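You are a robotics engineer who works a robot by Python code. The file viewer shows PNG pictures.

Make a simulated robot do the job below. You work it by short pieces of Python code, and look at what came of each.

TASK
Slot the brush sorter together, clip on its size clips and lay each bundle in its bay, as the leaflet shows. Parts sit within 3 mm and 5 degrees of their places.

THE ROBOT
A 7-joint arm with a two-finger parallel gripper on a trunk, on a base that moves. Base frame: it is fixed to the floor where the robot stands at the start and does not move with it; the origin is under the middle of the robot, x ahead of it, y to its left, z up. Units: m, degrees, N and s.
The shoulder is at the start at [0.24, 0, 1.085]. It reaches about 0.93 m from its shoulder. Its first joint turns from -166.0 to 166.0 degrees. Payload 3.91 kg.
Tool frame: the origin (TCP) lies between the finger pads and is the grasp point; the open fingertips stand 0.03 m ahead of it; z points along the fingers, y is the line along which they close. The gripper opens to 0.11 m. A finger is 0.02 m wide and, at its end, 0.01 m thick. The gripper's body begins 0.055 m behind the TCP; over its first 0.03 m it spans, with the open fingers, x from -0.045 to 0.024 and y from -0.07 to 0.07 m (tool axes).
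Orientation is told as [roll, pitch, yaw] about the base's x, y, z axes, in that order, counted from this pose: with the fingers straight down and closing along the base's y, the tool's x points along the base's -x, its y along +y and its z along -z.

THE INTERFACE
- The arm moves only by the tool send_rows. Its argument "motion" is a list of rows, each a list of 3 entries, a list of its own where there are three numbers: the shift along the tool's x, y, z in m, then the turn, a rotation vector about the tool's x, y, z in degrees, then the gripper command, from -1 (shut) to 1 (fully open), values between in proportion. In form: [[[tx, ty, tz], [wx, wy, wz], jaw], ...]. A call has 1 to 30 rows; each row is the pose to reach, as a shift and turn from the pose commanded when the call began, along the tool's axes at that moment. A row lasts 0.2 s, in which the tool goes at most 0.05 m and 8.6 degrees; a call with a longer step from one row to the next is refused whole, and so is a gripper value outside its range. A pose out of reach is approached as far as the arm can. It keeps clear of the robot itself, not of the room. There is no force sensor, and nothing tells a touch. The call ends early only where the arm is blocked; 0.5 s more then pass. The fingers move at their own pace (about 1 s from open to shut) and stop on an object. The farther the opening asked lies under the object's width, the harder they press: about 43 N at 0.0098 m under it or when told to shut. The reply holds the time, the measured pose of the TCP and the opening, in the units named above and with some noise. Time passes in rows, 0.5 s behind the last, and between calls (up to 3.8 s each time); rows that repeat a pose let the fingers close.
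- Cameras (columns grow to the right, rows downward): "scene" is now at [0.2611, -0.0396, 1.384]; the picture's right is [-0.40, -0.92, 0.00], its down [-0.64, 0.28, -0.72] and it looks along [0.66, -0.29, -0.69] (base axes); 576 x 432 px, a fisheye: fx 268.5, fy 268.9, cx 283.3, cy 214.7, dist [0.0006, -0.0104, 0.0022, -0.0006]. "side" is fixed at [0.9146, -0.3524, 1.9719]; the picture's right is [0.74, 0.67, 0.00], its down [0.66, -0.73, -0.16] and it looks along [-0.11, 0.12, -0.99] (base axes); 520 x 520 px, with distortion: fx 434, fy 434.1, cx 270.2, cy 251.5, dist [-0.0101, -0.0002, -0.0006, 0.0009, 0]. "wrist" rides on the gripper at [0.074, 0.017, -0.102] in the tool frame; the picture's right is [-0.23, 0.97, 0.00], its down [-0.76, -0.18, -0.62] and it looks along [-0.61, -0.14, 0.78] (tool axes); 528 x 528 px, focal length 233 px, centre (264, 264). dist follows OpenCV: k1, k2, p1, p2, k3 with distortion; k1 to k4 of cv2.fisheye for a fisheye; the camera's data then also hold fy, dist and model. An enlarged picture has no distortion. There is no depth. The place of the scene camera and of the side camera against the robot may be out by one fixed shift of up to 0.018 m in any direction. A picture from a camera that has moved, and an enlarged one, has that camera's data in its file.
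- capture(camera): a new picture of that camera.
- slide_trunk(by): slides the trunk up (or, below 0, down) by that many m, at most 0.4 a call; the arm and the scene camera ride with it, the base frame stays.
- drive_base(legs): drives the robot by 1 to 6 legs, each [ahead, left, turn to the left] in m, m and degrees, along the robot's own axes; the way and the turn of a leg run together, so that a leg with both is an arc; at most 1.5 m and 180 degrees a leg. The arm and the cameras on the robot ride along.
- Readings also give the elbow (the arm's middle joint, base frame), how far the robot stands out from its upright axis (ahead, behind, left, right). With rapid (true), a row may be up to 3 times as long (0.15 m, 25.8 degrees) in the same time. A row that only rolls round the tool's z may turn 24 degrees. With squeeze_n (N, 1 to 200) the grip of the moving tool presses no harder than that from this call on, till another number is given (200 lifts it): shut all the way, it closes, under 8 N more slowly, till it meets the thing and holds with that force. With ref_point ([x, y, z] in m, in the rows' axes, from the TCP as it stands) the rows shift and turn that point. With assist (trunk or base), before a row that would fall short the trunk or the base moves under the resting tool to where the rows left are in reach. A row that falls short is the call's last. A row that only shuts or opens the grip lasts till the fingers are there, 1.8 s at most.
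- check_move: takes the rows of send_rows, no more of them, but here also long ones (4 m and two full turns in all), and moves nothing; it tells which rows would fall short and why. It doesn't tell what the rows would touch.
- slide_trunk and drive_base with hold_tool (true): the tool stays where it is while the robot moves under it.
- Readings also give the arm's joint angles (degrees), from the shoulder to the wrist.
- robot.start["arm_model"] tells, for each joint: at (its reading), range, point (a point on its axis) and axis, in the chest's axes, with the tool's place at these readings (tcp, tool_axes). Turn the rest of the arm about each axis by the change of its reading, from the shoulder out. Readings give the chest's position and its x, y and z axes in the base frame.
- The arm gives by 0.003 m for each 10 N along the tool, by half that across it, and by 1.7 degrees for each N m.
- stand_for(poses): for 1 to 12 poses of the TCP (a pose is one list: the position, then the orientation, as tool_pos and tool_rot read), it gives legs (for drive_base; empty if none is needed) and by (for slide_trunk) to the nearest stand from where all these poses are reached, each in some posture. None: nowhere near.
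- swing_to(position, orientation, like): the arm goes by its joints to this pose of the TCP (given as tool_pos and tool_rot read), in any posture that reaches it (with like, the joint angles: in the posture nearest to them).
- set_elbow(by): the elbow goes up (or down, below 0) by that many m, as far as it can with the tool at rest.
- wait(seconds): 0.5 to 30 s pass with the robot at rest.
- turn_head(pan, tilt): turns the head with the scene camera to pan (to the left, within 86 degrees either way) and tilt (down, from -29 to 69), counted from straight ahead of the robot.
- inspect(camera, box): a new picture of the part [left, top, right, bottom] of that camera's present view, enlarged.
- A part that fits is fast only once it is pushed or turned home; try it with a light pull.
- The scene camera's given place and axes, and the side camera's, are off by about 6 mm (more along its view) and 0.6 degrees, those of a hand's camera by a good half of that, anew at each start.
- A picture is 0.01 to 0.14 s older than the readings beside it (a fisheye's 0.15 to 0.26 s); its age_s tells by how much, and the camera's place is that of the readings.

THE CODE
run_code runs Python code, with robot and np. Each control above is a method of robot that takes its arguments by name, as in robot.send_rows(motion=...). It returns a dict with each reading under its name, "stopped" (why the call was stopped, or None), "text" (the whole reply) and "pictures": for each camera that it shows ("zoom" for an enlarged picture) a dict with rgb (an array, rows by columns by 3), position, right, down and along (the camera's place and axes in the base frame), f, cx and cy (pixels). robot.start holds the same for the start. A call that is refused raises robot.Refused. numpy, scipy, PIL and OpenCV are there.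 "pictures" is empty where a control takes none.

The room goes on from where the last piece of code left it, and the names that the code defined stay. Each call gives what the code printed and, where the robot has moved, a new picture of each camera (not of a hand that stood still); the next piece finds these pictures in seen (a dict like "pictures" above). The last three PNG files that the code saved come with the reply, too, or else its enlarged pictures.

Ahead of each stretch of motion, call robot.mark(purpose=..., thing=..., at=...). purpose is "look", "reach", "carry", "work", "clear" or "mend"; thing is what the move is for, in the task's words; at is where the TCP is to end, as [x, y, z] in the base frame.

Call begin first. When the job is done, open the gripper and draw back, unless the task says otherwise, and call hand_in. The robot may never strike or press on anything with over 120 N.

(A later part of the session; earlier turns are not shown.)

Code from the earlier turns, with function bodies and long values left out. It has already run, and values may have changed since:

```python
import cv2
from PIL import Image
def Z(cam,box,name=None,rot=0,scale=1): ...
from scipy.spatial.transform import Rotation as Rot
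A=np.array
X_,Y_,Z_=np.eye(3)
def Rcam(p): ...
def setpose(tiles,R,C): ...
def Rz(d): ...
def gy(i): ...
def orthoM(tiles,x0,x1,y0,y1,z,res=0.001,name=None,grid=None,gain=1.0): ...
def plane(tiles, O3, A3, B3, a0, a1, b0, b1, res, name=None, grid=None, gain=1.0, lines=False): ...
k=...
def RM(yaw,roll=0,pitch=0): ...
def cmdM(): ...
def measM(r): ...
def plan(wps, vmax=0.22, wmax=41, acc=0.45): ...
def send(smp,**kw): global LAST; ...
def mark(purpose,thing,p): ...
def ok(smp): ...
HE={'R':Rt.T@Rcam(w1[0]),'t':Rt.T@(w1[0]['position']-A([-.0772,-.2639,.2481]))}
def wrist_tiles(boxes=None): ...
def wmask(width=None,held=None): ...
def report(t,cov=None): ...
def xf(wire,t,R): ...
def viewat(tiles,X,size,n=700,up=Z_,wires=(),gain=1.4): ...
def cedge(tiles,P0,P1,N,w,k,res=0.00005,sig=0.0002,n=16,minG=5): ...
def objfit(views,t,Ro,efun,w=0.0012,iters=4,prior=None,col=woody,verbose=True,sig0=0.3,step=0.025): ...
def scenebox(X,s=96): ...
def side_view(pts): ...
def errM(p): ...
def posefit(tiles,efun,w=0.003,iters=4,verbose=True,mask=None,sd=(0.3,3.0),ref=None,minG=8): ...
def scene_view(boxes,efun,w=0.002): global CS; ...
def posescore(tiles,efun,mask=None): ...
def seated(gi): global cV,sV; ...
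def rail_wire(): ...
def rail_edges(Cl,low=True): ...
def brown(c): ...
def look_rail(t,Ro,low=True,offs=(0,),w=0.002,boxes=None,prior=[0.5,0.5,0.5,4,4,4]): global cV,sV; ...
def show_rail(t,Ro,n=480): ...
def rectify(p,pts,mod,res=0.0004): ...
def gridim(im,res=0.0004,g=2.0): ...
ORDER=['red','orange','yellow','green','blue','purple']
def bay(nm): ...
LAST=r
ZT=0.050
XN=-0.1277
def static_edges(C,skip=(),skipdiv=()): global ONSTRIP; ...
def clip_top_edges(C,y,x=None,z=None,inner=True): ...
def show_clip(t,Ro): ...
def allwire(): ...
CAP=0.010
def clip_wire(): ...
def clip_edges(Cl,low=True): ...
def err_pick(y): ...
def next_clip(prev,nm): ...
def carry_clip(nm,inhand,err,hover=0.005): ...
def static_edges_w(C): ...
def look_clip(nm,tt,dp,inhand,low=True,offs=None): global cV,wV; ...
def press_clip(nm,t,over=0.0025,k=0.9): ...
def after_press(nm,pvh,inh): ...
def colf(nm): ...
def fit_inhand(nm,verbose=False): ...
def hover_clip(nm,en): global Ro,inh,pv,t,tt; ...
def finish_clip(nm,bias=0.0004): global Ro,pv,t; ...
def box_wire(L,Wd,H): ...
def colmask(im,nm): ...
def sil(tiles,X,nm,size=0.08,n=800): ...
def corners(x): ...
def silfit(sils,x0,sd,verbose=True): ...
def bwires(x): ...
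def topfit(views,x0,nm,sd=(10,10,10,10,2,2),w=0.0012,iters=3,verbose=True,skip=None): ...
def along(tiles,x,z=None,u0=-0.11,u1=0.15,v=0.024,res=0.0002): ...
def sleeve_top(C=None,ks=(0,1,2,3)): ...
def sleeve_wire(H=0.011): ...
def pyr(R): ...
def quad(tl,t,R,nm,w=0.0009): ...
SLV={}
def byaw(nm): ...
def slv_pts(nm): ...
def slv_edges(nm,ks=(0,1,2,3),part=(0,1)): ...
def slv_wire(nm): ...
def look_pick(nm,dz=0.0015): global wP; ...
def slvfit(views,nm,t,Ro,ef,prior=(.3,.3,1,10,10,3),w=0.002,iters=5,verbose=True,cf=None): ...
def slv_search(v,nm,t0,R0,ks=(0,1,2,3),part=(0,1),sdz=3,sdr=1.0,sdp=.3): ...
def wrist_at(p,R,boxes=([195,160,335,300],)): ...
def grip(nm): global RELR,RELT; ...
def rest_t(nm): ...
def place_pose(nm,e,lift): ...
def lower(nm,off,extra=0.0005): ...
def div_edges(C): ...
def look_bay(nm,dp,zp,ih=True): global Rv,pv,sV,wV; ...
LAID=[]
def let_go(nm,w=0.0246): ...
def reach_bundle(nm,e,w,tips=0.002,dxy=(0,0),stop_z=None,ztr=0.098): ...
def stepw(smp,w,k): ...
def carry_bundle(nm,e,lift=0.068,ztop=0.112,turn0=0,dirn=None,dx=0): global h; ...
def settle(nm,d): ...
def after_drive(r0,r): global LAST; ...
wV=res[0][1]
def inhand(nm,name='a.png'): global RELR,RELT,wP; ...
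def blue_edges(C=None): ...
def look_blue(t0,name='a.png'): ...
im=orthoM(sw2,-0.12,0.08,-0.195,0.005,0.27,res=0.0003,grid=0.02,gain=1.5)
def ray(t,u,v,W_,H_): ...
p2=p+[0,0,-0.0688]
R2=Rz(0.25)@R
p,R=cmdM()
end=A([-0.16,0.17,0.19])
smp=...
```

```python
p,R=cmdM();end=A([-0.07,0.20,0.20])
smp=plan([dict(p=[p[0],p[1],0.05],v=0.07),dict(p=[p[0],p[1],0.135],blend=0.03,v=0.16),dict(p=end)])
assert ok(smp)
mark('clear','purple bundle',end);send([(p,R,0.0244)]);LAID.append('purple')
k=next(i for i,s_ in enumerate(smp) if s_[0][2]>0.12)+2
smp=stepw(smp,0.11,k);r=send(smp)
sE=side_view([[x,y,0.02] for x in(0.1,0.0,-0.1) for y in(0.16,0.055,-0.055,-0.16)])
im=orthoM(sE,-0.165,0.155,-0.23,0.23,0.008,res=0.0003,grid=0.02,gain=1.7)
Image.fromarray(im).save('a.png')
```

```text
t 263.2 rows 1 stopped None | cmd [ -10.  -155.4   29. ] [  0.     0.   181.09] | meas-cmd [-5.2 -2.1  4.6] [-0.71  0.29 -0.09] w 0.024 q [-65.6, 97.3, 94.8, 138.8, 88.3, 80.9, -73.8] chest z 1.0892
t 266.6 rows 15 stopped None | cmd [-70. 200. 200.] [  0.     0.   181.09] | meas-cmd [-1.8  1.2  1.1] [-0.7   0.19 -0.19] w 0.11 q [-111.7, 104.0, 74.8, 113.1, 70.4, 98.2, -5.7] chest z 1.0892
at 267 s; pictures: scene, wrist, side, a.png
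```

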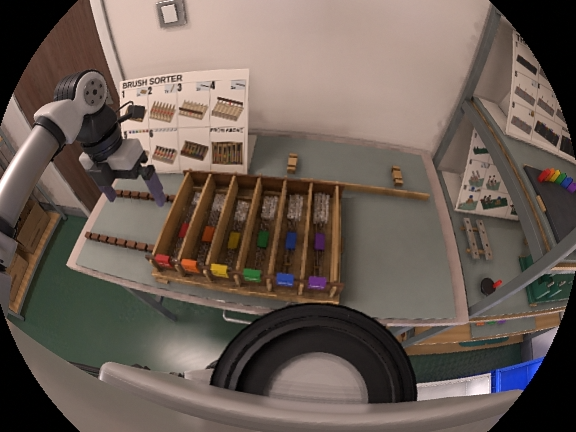

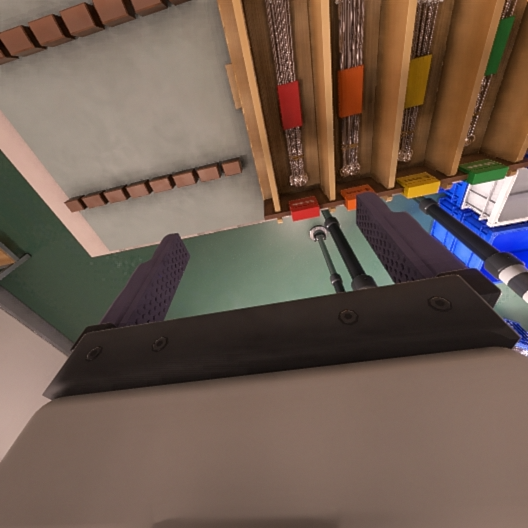

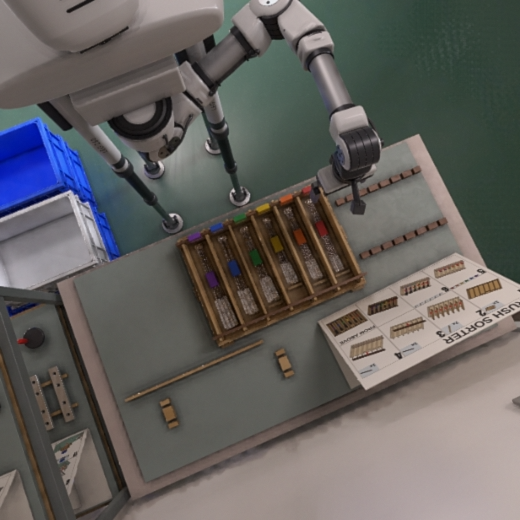

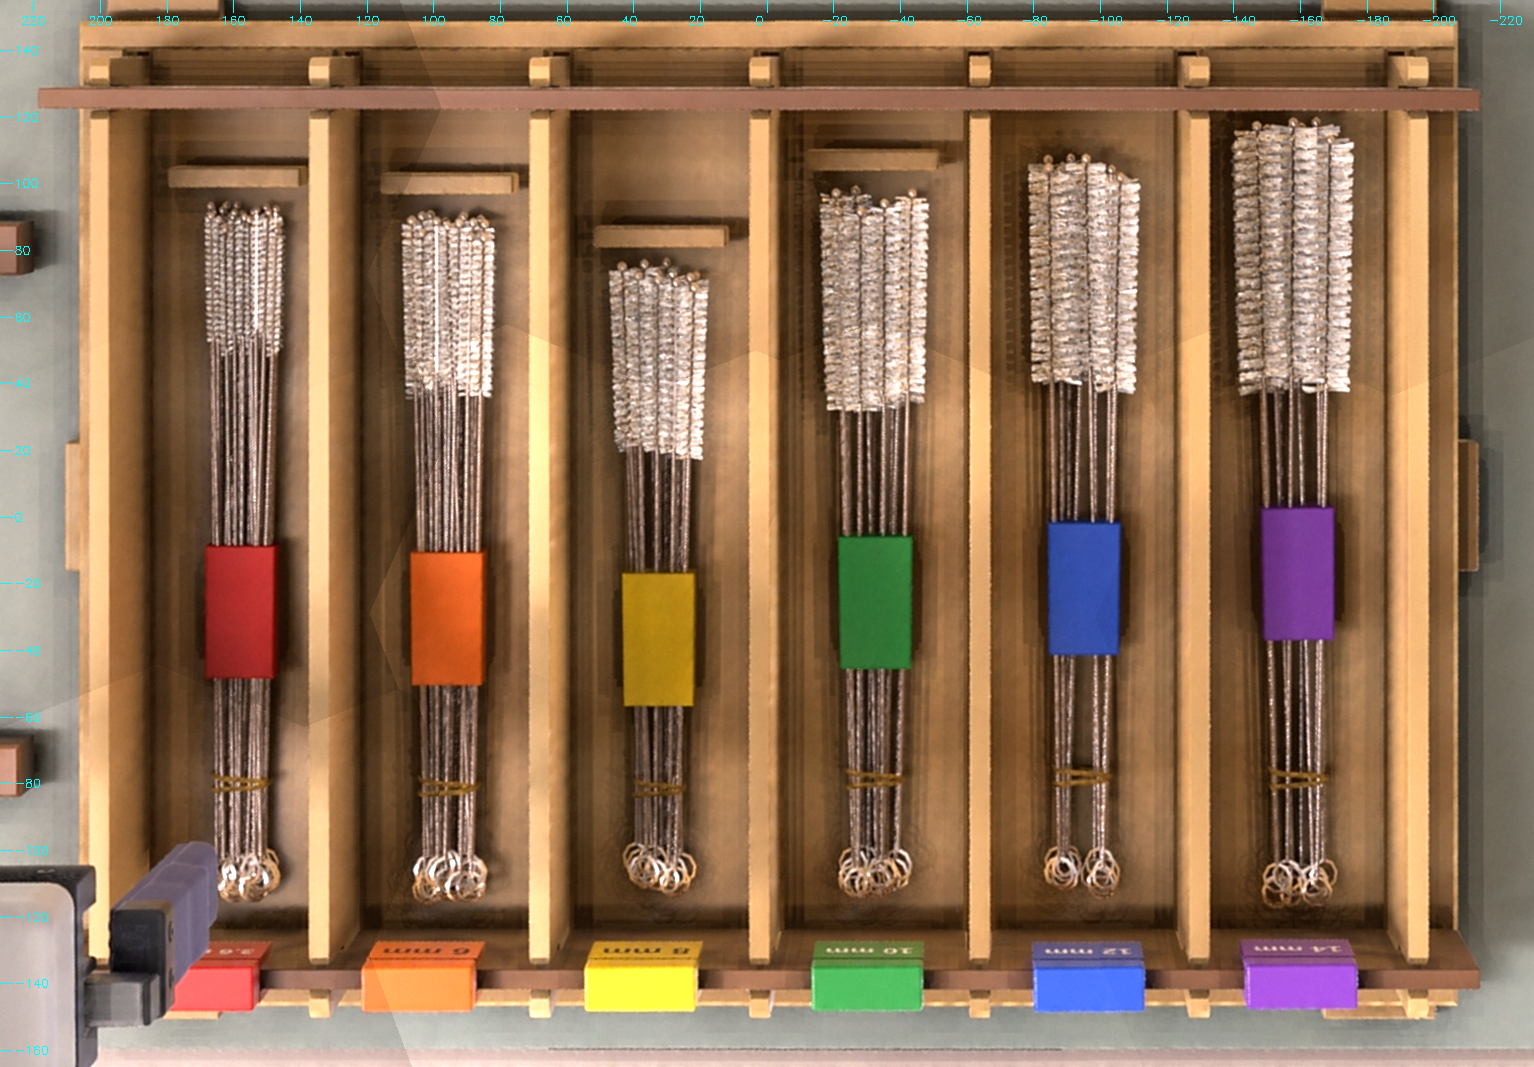

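```python
cE=scene_view([scenebox([x,y,0.03],96) for x in(-0.12,0.0,0.12) for y in(0.15,0.05,-0.05,-0.15)],static_edges,w=0.002)
for nm in ORDER:
    t0=rest_t(nm)+Z_*0.001;R0=Rot.from_euler('y',pyr(SLV[nm]['R'])[1],degrees=True).as_matrix()
    t_,R_=slvfit([sE],nm,t0,R0,slv_edges(nm),prior=[.1,.1,3,5,5,0.05],w=0.0025,verbose=False)
    print(nm,'sleeve off',((t_-rest_t(nm))[:2]*1e3).round(1),'yaw',pyr(R_)[0])
for nm in ORDER:
    t_,R_=objfit([(sE,None),(cE,None)],A([XN,bay(nm),ZT+CAP]),np.eye(3),lambda C: clip_edges(C,True),col=colf(nm),w=0.002,iters=4,prior=[1,1,1,3,3,3],step=0.012,verbose=False)
    print(nm,'clip off',((t_-A([XN,bay(nm),ZT+CAP]))*1e3).round(1),pyr(R_))
wi=[(a,b) for a,b,*_ in static_edges(cE[0]['position'])]
for nm in ORDER: wi+=xf(clip_wire(),A([XN,bay(nm),ZT+CAP]),np.eye(3))
Image.fromarray(viewat(cE,[-0.01,0,0.03],.52,1500,wires=wi)[280:1250]).save('a.png')
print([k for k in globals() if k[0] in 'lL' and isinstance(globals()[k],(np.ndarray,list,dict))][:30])
```

```text
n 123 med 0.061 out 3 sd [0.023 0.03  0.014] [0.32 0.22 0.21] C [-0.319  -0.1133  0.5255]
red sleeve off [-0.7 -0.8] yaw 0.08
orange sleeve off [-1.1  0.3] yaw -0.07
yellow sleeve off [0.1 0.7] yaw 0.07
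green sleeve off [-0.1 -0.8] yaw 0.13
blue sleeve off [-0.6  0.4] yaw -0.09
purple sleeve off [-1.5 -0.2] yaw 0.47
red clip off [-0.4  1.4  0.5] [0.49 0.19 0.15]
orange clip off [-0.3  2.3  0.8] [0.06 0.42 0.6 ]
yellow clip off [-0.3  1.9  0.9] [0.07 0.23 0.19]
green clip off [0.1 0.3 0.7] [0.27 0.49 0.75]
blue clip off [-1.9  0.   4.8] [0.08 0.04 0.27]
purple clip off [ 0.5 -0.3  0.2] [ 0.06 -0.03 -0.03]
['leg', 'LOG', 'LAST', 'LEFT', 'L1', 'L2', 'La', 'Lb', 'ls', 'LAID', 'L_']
at 267 s; pictures: a.png
```

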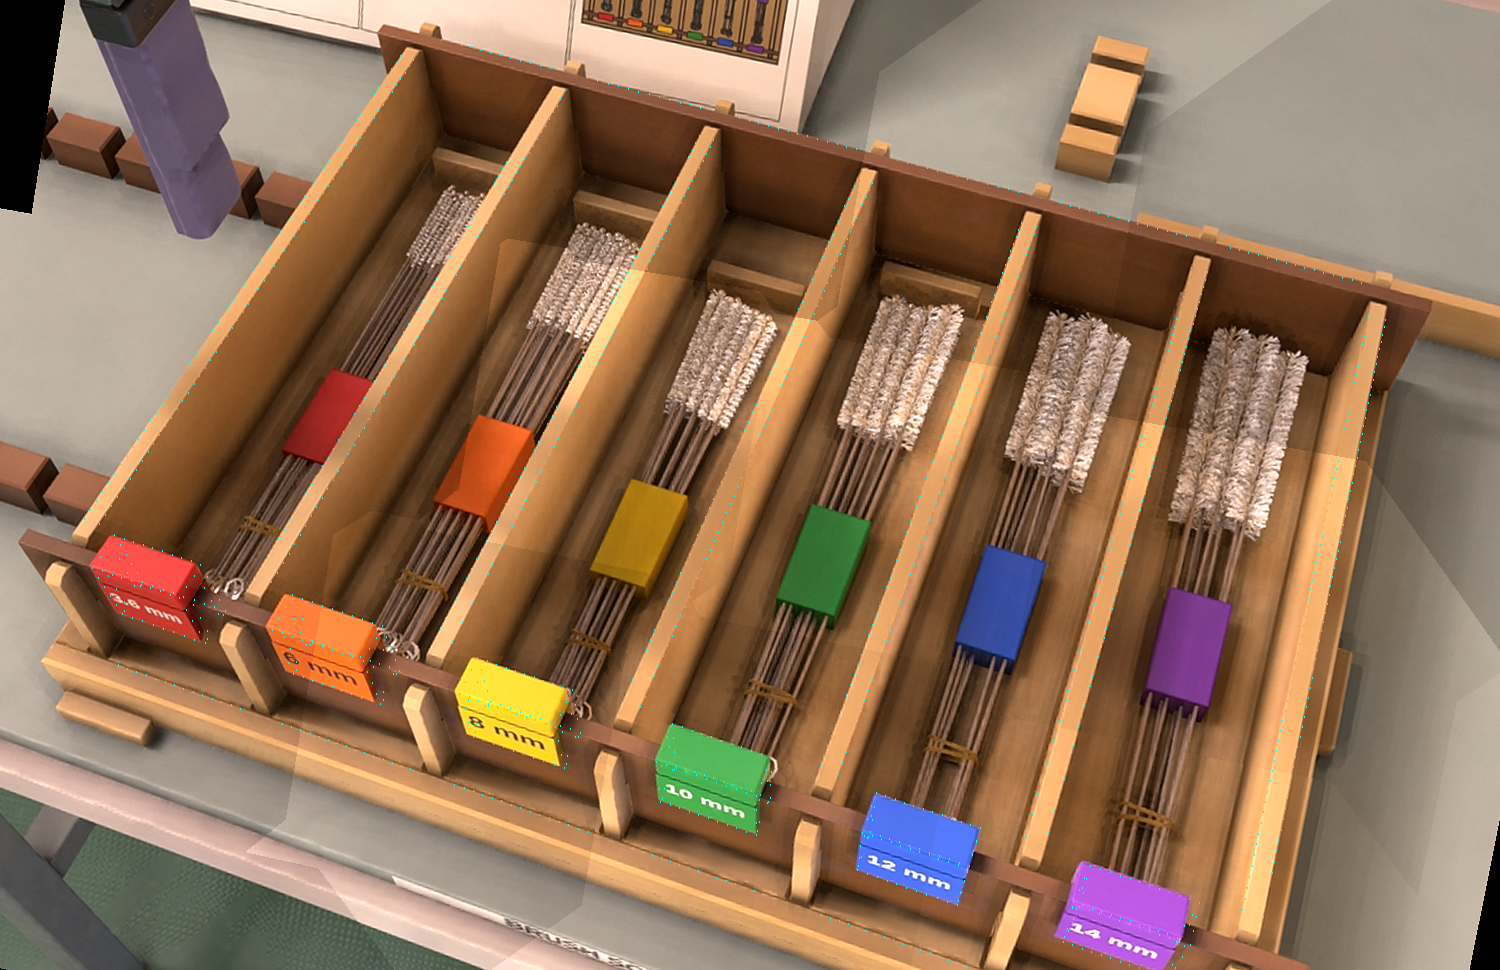

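```python
sC=side_view([[XN,bay(nm),0.055] for nm in ORDER])
cC=setpose([Z('scene',scenebox([XN,bay(nm),0.05],64)) for nm in ORDER],Rcam(cE[0]),cE[0]['position'])
def strip_img(tl,z):
    res=0.00025;im=orthoM(tl,XN-0.02,XN+0.02,-0.21,0.21,z,res=res,gain=1.4).copy()
    for nm in ORDER:
        for s in(-1,1):
            x=int(round((0.21-(bay(nm)+s*0.0156))/res));cv2.line(im,(x,0),(x,40),(0,255,255),1);cv2.line(im,(x,120),(x,160),(0,255,255),1)
    for i in range(7):
        for s in(-1,1):
            x=int(round((0.21-(gy(i)+s*0.003))/res));cv2.line(im,(x,0),(x,20),(255,255,255),1)
    return im
Image.fromarray(np.vstack([strip_img(sC,0.060),strip_img(cC,0.060),strip_img(sC,0.050),strip_img(cC,0.050)])).save('a.png')
# numeric: outline of each clip's top
for nm in ORDER:
    o=[]
    for tl in(sC,cC):
        y=bay(nm);row=[]
        for s in(-1,1):
            e=cedge(tl,A([XN-0.004,y+s*0.0156,0.060]),A([XN+0.004,y+s*0.0156,0.060]),Y_,0.0035,2);row.append(round(np.mean([q[1] for q in e])*1e3,1) if e else None)
        for s in(-1,1):
            e=cedge(tl,A([XN+s*0.0064,y-0.011,0.060]),A([XN+s*0.0064,y+0.004,0.060]),X_,0.002,2);row.append(round(np.mean([q[1] for q in e])*1e3,1) if e else None)
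        o.append([None if v is None else float(v) for v in row])
    print(nm,o)
# front view of the near rail
im=plane(cC,A([XN-0.0064,0,0.035]),-Y_,-Z_,-0.21,0.21,-0.04,0.04,0.00025,gain=1.4).copy()
for z in(0.06,0.05,0.03): cv2.line(im,(0,int((0.075-z)/0.00025)),(im.shape[1],int((0.075-z)/0.00025)),(0,255,255),1)
Image.fromarray(im).save('b.png')
```

```text
red [[0.5, -3.4, -0.6, -1.4], [1.7, 1.2, 0.0, -0.6]]
orange [[0.8, 2.3, -0.7, 0.0], [-1.6, 2.2, 0.1, -0.5]]
yellow [[0.8, 1.9, -0.7, -0.9], [-0.8, 1.8, 0.2, -0.3]]
green [[0.1, 0.5, -0.1, 1.4], [-1.9, 0.5, 0.5, 0.0]]
blue [[-0.2, 0.4, -0.6, -0.1], [-0.1, 0.4, 0.3, -0.1]]
purple [[2.6, 2.8, 0.0, 0.7], [2.6, 3.5, 1.1, 0.6]]
at 267 s; pictures: a.png, b.png
```

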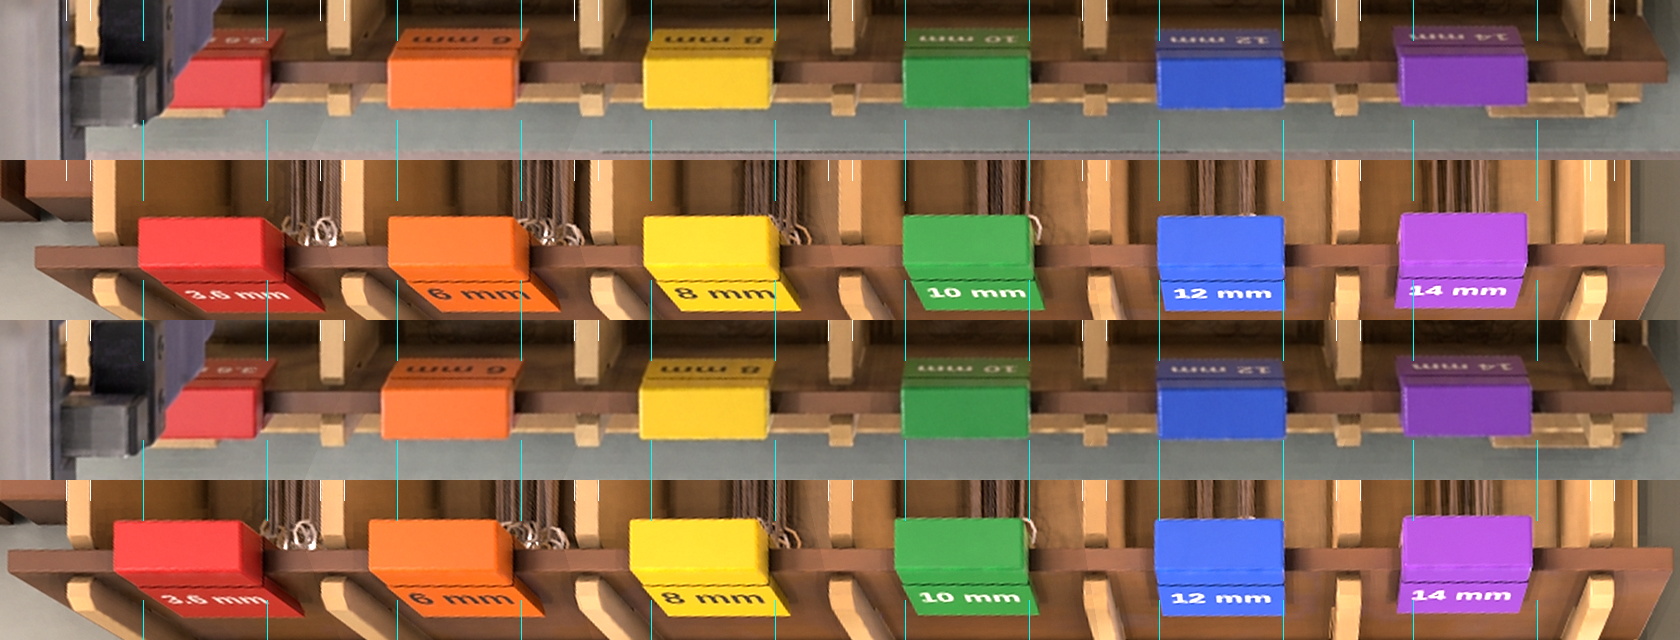

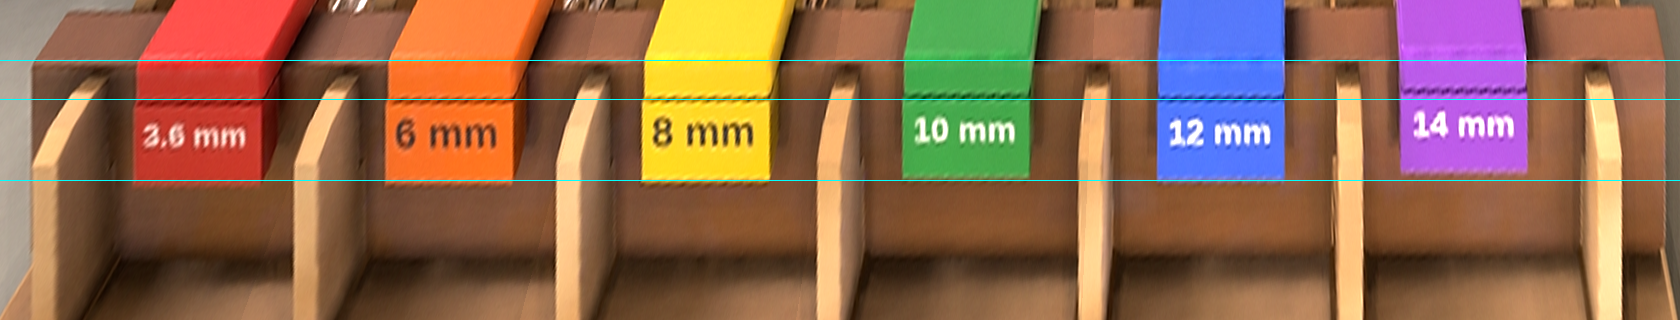

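```python
z=Z('scene',[205,130,250,175])
Image.fromarray(z['rgb']).resize((1100,int(1100*z['rgb'].shape[0]/z['rgb'].shape[1])),Image.LANCZOS).save('a.png')
for k in('L1','L2','La','Lb'): print(k,type(globals()[k]),getattr(globals()[k],'shape',None))
```

```text
L1 <class 'dict'> None
L2 <class 'dict'> None
La <class 'dict'> None
Lb <class 'dict'> None
at 267 s; pictures: a.png
```

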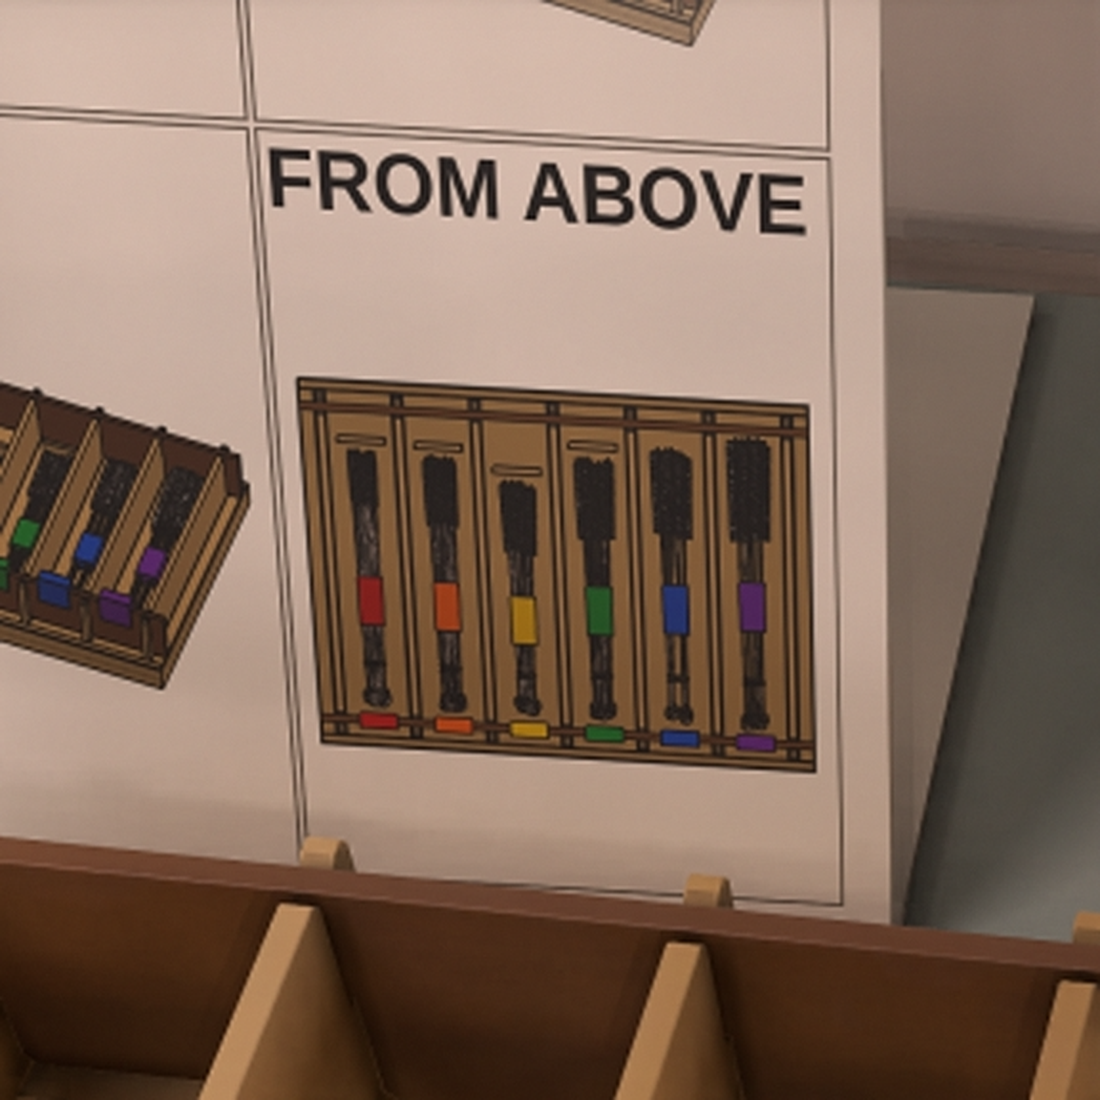

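```python
r0=LAST;p,R=cmdM()
mark('mend','orange size clip',p+[-0.10,0,0])
r=robot.drive_base(legs=[[-0.10,0,0.0]]);print(r['stopped'],r['robot x, y, heading']);after_drive(r0,r)
def hand_pose(width,guess,rx=(-.003,0,.003),ry=(-.004,-.002,0,.002,.004),ef=static_edges):
    global wV
    pm,Rm_=measM(LAST);WT=wrist_tiles();res=[]
    for dx in rx:
        for dy in ry:
            try: t_=posefit(setpose(WT,Rm_@HE['R'],pm+guess+A([dx,dy,0])+Rm_@HE['t']),ef,w=0.002,iters=4,mask=wmask(width),sd=(0.25,3),verbose=False);res.append((posescore(t_,ef,wmask(width)),t_))
            except Exception: pass
    res.sort(key=lambda x:-x[0]);wV=res[0][1];print('scores',[round(x[0],1) for x in res[:5]]);return report(wV)
pv,Rv=hand_pose(0.11,A([-0.001,-0.004,0.002]))
Image.fromarray(viewat(wV,[XN,0.12,0.05],.2,900,wires=[(a,b) for a,b,*_ in static_edges(wV[0]['position'])])).save('a.png')
```

```text
None [0.133, -0.0656, -25.0]
cmd [-169.   198.6  200. ] [  0.     0.   180.89] meas-cmd [-4.5  1.8  1.2] [-0.5   0.29 -0.09]
scores [np.float64(8.9), np.float64(8.9), np.float64(8.0), np.float64(8.0), np.float64(7.9)]
vis tool [-171.45  196.95  202.3 ] [ -0.43   0.28 180.82] | vis-cmd [-2.5  -1.62  2.3 ] [-0.43  0.28 -0.07] | vis-meas [ 2.01 -3.37  1.1 ] [ 0.07 -0.01  0.02]
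at 268 s; pictures: scene, wrist, side, a.png
```

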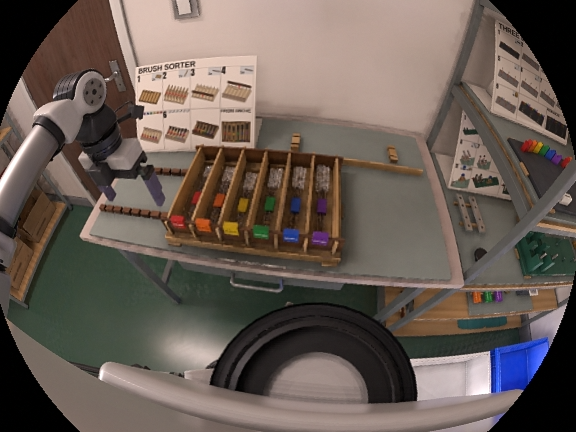

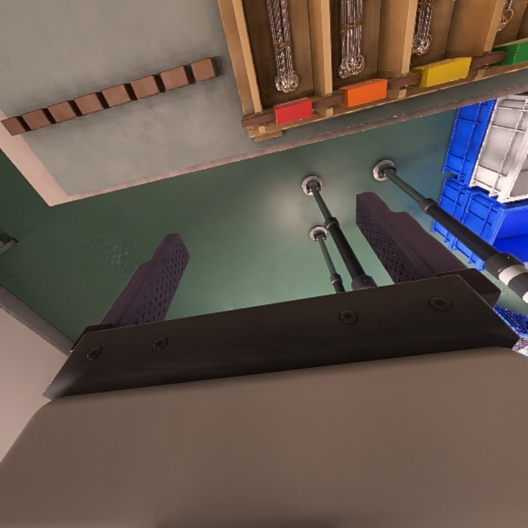

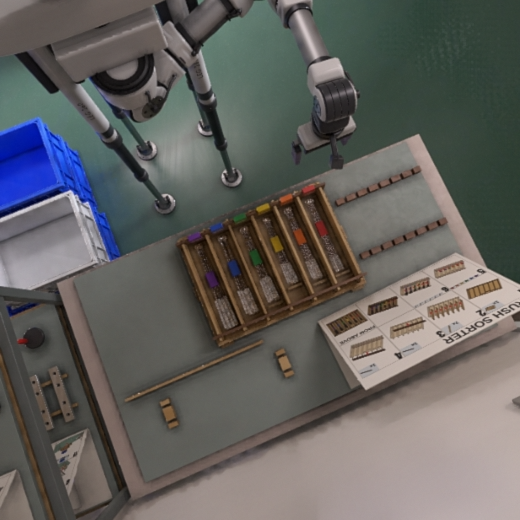

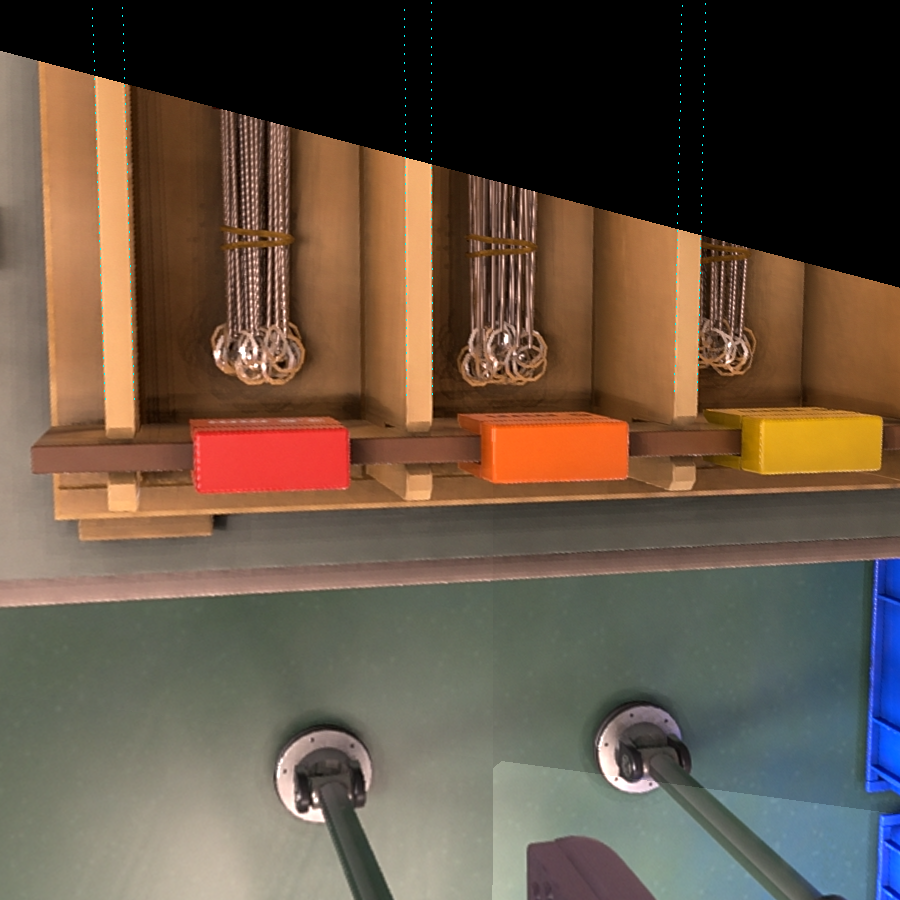

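```python
Image.fromarray(strip_img(wV,0.060)).save('b.png')
en=A([-0.004,-0.0045,0.0025]);Rg=RM(180.45)
g=A([XN,bay('orange')-0.001,0.0835])-en
smp=plan([dict(p=g+Z_*0.045,R=Rg,blend=0.03),dict(p=g,v=0.07)]);smp=stepw(smp,0.050,0)
assert ok(smp)
mark('mend','orange size clip',g);r=send(smp)
def clip_look(nm,width):
    # hand and clip both from the hand camera
    def ef(C):
        E=[]
        for i in range(7):
            if abs(gy(i)-C[1])>0.13: continue
            sg=np.sign(gy(i)-C[1])
            for s_,wt in ((sg,1.0),(-sg,0.6)):
                y=gy(i)+s_*0.0029
                for x0 in(-0.119,-0.0935,-0.068): E.append((A([x0,y,ZT-.0001]),A([x0+0.0251,y,ZT-.0001]),Y_*s_,-1,wt))
        return E
    pv,Rv=hand_pose(width,A([0,-0.002,0.002]),rx=(0,),ef=ef)
    v=setpose([Z('wrist',[190,140,340,290])],Rcam(wV[0]),wV[0]['position']);y=bay(nm)
    im=orthoM(v,XN-0.025,XN+0.025,y-0.04,y+0.04,0.060,res=0.0001,grid=0.005,gain=1.3).copy()
    for s in(-1,1): x=int(round((0.04-s*0.0156)/0.0001));cv2.line(im,(x,60),(x,500),(0,255,255),1)
    Image.fromarray(im).save('a.png')
    print('hand off bay',round((pv[1]-y)*1e3,2),'tips z',round((pv[2]-0.03)*1e3,1));return pv,Rv
pv,Rv=clip_look('orange',0.05)
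```

```text
t 270.6 rows 8 stopped None | cmd [-123.7   98.8   81. ] [  0.     0.   180.45] | meas-cmd [-1.9  2.2  1.6] [-0.5   0.1   0.05] w 0.0497 q [-101.3, 99.2, 88.3, 125.7, 81.0, 86.0, -24.8] chest z 1.0897
scores [np.float64(18.5), np.float64(18.5), np.float64(7.4), np.float64(0.7), np.float64(0.6)]
vis tool [-125.79   97.96   83.79] [ -0.39   0.23 180.39] | vis-cmd [-2.09 -0.79  2.79] [-0.39  0.23 -0.06] | vis-meas [-0.21 -2.99  1.19] [ 0.11  0.14 -0.11]
hand off bay 2.71 tips z 53.8
at 271 s; pictures: scene, wrist, side, b.png, a.png
```

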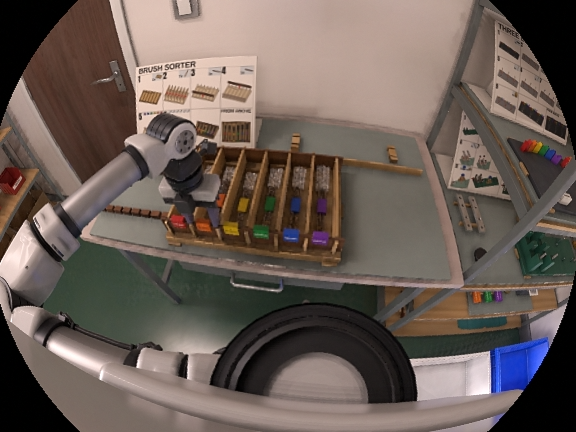

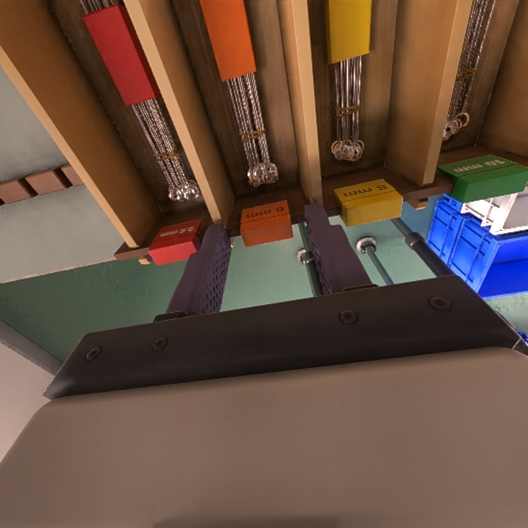

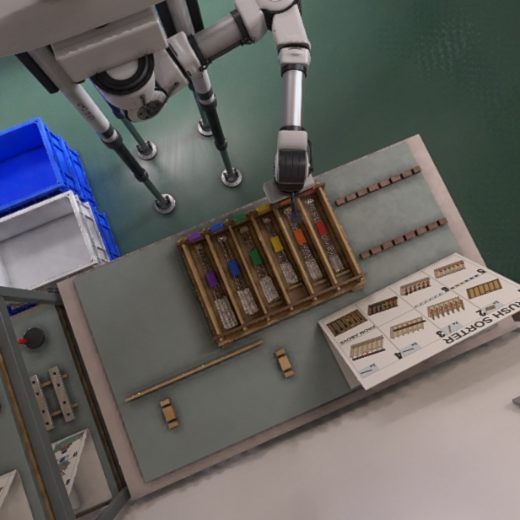

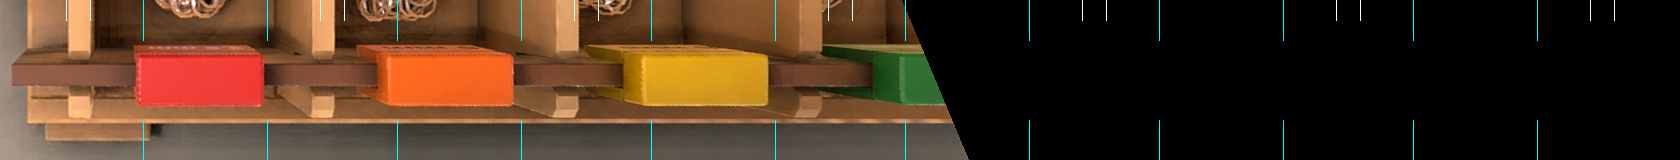

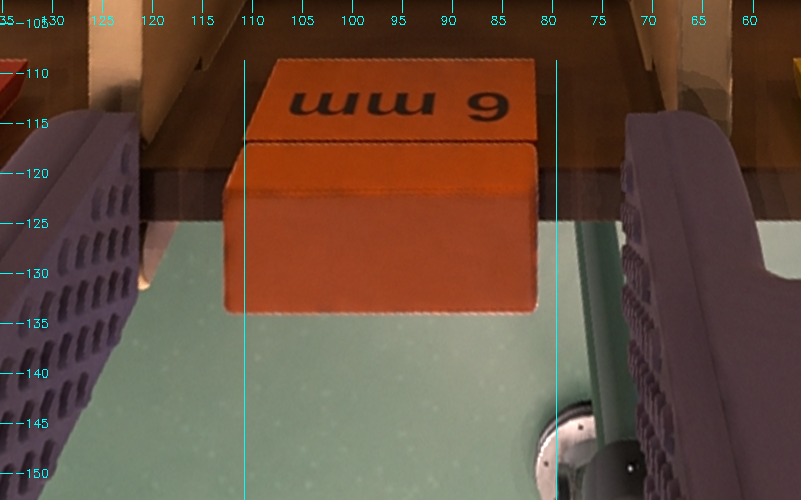

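```python
p,R=cmdM();d=A([-0.001,-0.0042,-0.0005]);mark('mend','orange size clip',p+d)
r=send([(p+d*0.5,R,0.042),(p+d,R,0.042)])
pv,Rv=clip_look('orange',0.042)
```

```text
t 271.5 rows 2 stopped None | cmd [-124.7   94.6   80.5] [  0.     0.   180.45] | meas-cmd [-4.   1.2  3.2] [-0.5   0.2   0.05] w 0.0415 q [-101.3, 99.3, 88.1, 126.5, 80.9, 86.0, -25.6] chest z 1.0897
scores [np.float64(18.7), np.float64(18.7), np.float64(18.7), np.float64(3.7), np.float64(1.0)]
vis tool [-128.89   93.19   84.56] [ -0.38   0.34 180.39] | vis-cmd [-4.19 -1.36  4.06] [-0.38  0.34 -0.06] | vis-meas [-0.22 -2.57  0.86] [ 0.13  0.14 -0.11]
hand off bay -2.06 tips z 54.6
at 272 s; pictures: scene, wrist, side, a.png
```

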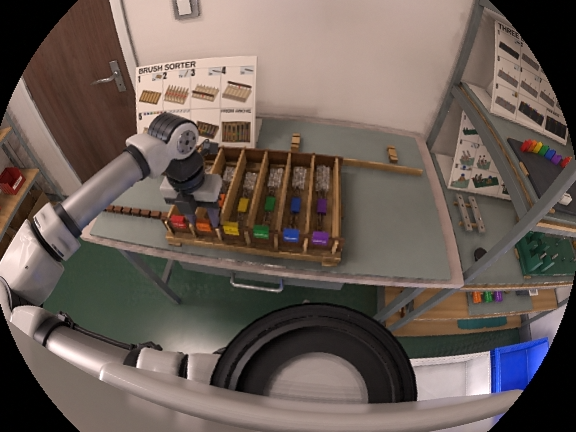

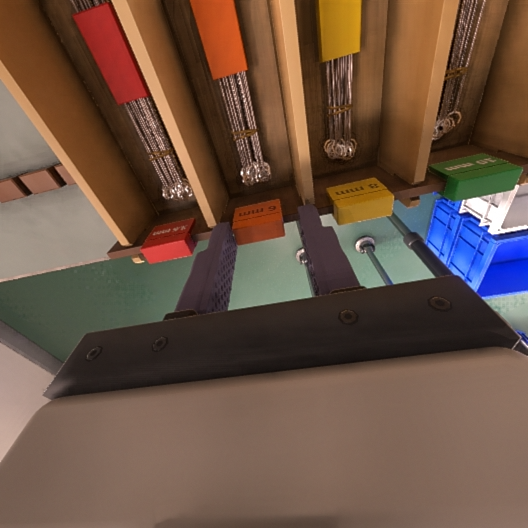

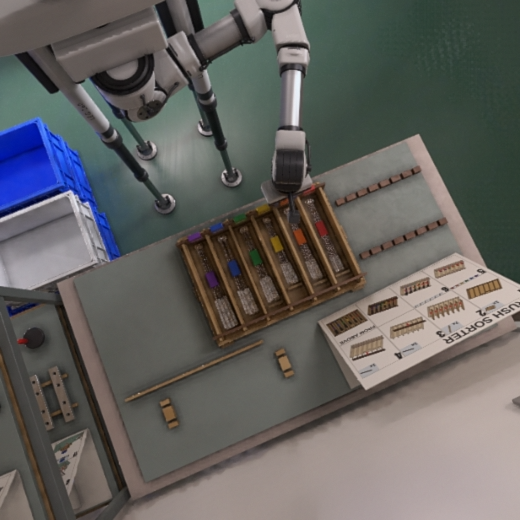

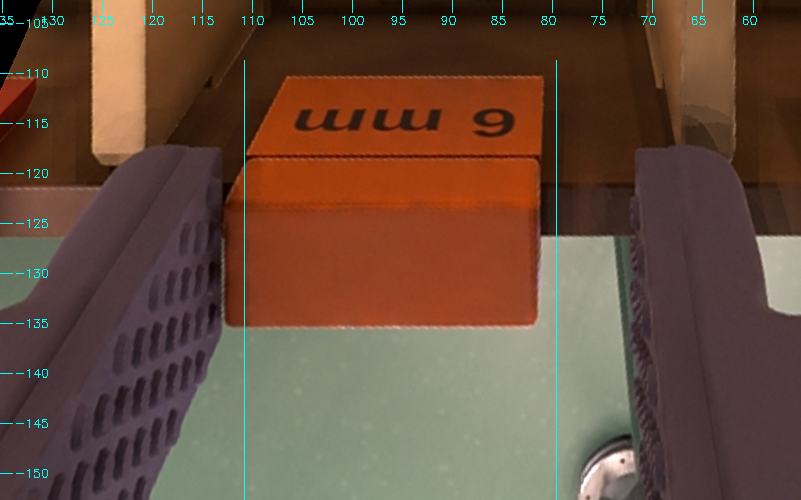

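```python
p,R=cmdM();mark('mend','orange size clip',p);r=send([(p,R,0.036)])
pv,Rv=clip_look('orange',0.036)
```

```text
t 272.1 rows 1 stopped None | cmd [-124.7   94.6   80.5] [  0.     0.   180.45] | meas-cmd [-4.   1.3  3.2] [-0.5   0.2   0.05] w 0.0356 q [-101.3, 99.3, 88.1, 126.5, 80.9, 86.0, -25.6] chest z 1.0897
scores [np.float64(18.9), np.float64(18.9), np.float64(18.9), np.float64(3.6), np.float64(1.0)]
vis tool [-128.94   93.21   84.56] [ -0.38   0.34 180.39] | vis-cmd [-4.24 -1.34  4.06] [-0.38  0.34 -0.06] | vis-meas [-0.22 -2.64  0.86] [ 0.12  0.14 -0.11]
hand off bay -2.04 tips z 54.6
at 272 s; pictures: scene, wrist, side, a.png
```

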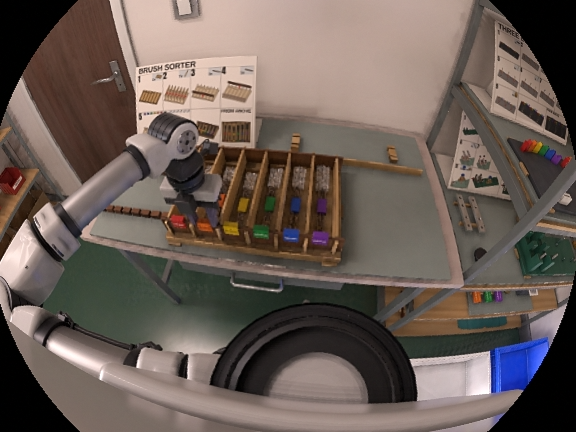

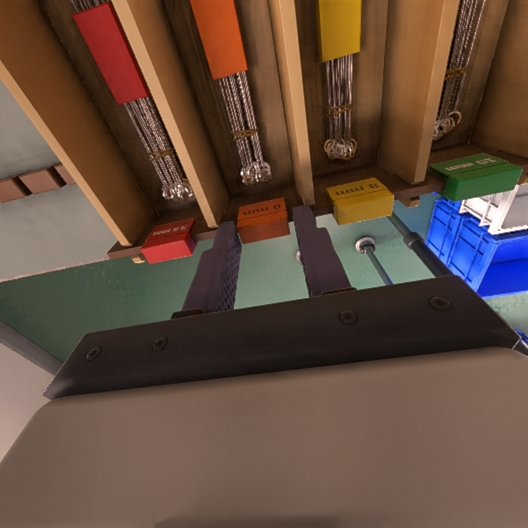

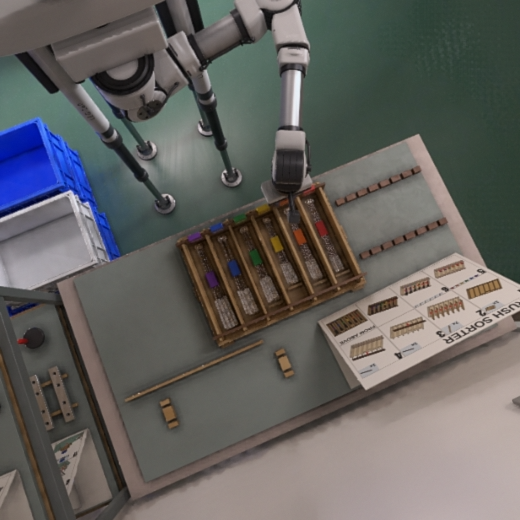

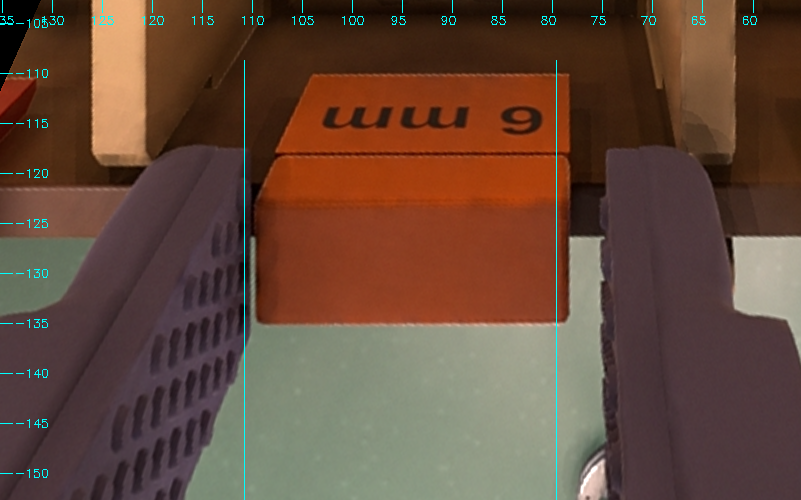

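```python
p,R=cmdM();mark('clear','orange size clip',p+Z_*0.03);send([(p,R,0.048)])
en=A([-0.0035,0.0005,0.0045]);g=A([XN,bay('purple')-0.002,0.0835])-en
smp=plan([dict(p=p+Z_*0.032,blend=0.016,v=0.1),dict(p=g+Z_*0.034,blend=0.018),dict(p=g,v=0.06)])
for s_ in smp: print((s_[0]*1e3).round(1))
assert ok(smp)
mark('mend','purple size clip',g);r=send(smp)
pv,Rv=clip_look('purple',0.048)
```

```text
t 272.9 rows 1 stopped None | cmd [-124.7   94.6   80.5] [  0.     0.   180.45] | meas-cmd [-4.   1.3  3.2] [-0.5   0.2   0.05] w 0.048 q [-101.3, 99.3, 88.1, 126.5, 80.9, 86.0, -25.6] chest z 1.0897
[-124.7   94.6   88.6]
[-124.7   90.2  108.8]
[-124.6   55.   112.6]
[-124.5   13.4  112.7]
[-124.5  -28.3  112.7]
[-124.4  -70.   112.8]
[-124.3 -111.6  112.9]
[-124.2 -148.4  112.5]
[-124.2 -161.1   97.9]
[-124.2 -161.2   86.4]
[-124.2 -161.2   79. ]
t 275.6 rows 11 stopped None | cmd [-124.2 -161.2   79. ] [  0.     0.   180.45] | meas-cmd [-2.5  0.2  3. ] [-0.5   0.2   0.05] w 0.048 q [-67.3, 107.6, 88.3, 140.5, 76.9, 77.2, -72.5] chest z 1.0877
scores [np.float64(15.6), np.float64(15.6), np.float64(15.6), np.float64(2.9), np.float64(2.3)]
vis tool [-126.65 -161.6    84.78] [ -0.5    0.22 180.33] | vis-cmd [-2.45 -0.35  5.78] [-0.5   0.22 -0.12] | vis-meas [-0.   -0.55  2.78] [ 0.01  0.03 -0.17]
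hand off bay -2.85 tips z 54.8
at 276 s; pictures: scene, wrist, side, a.png
```

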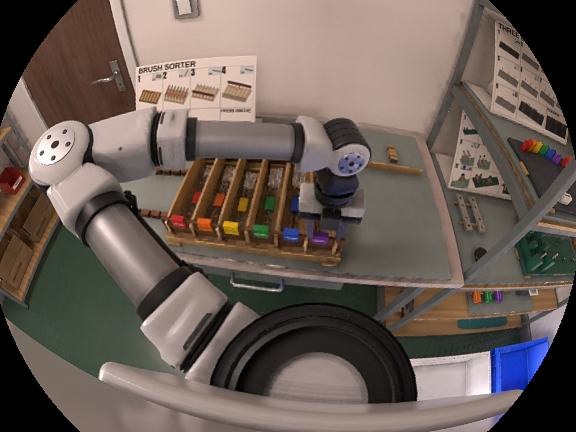

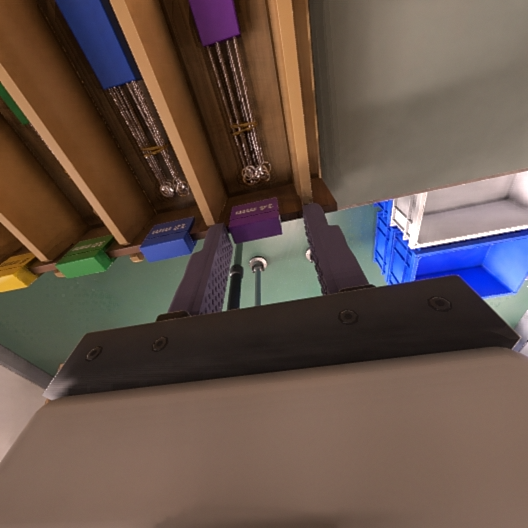

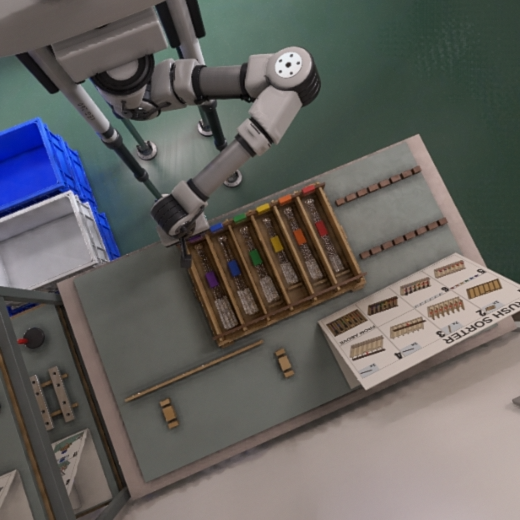

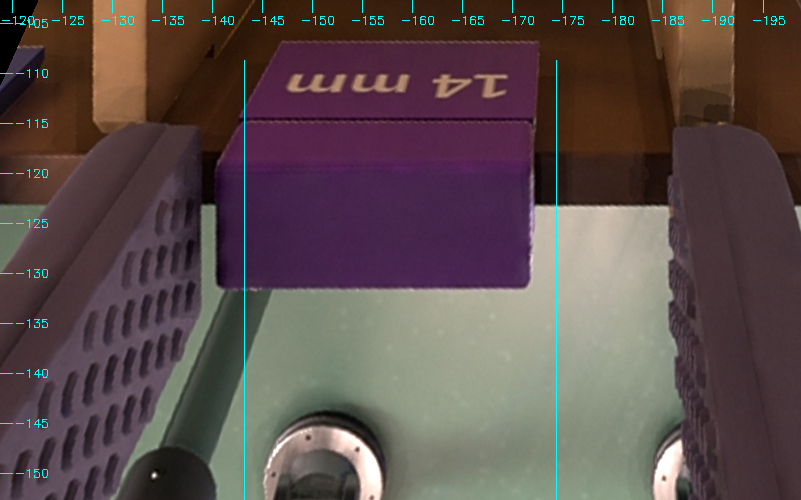

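```python
p,R=cmdM();mark('mend','purple size clip',p);r=send([(p,R,0.0404)])
pv,Rv=clip_look('purple',0.040)
```

```text
t 276.1 rows 1 stopped None | cmd [-124.2 -161.3   79. ] [  0.     0.   180.45] | meas-cmd [-2.4  0.1  2.9] [-0.6   0.2   0.05] w 0.0408 q [-67.3, 107.6, 88.3, 140.5, 76.9, 77.2, -72.6] chest z 1.0877
scores [np.float64(15.6), np.float64(15.6), np.float64(3.2), np.float64(1.4)]
vis tool [-126.65 -161.77   84.56] [ -0.54   0.24 180.34] | vis-cmd [-2.45 -0.52  5.56] [-0.54  0.24 -0.11] | vis-meas [-0.04 -0.62  2.66] [ 0.06  0.04 -0.16]
hand off bay -3.02 tips z 54.6
at 276 s; pictures: scene, wrist, side, a.png
```

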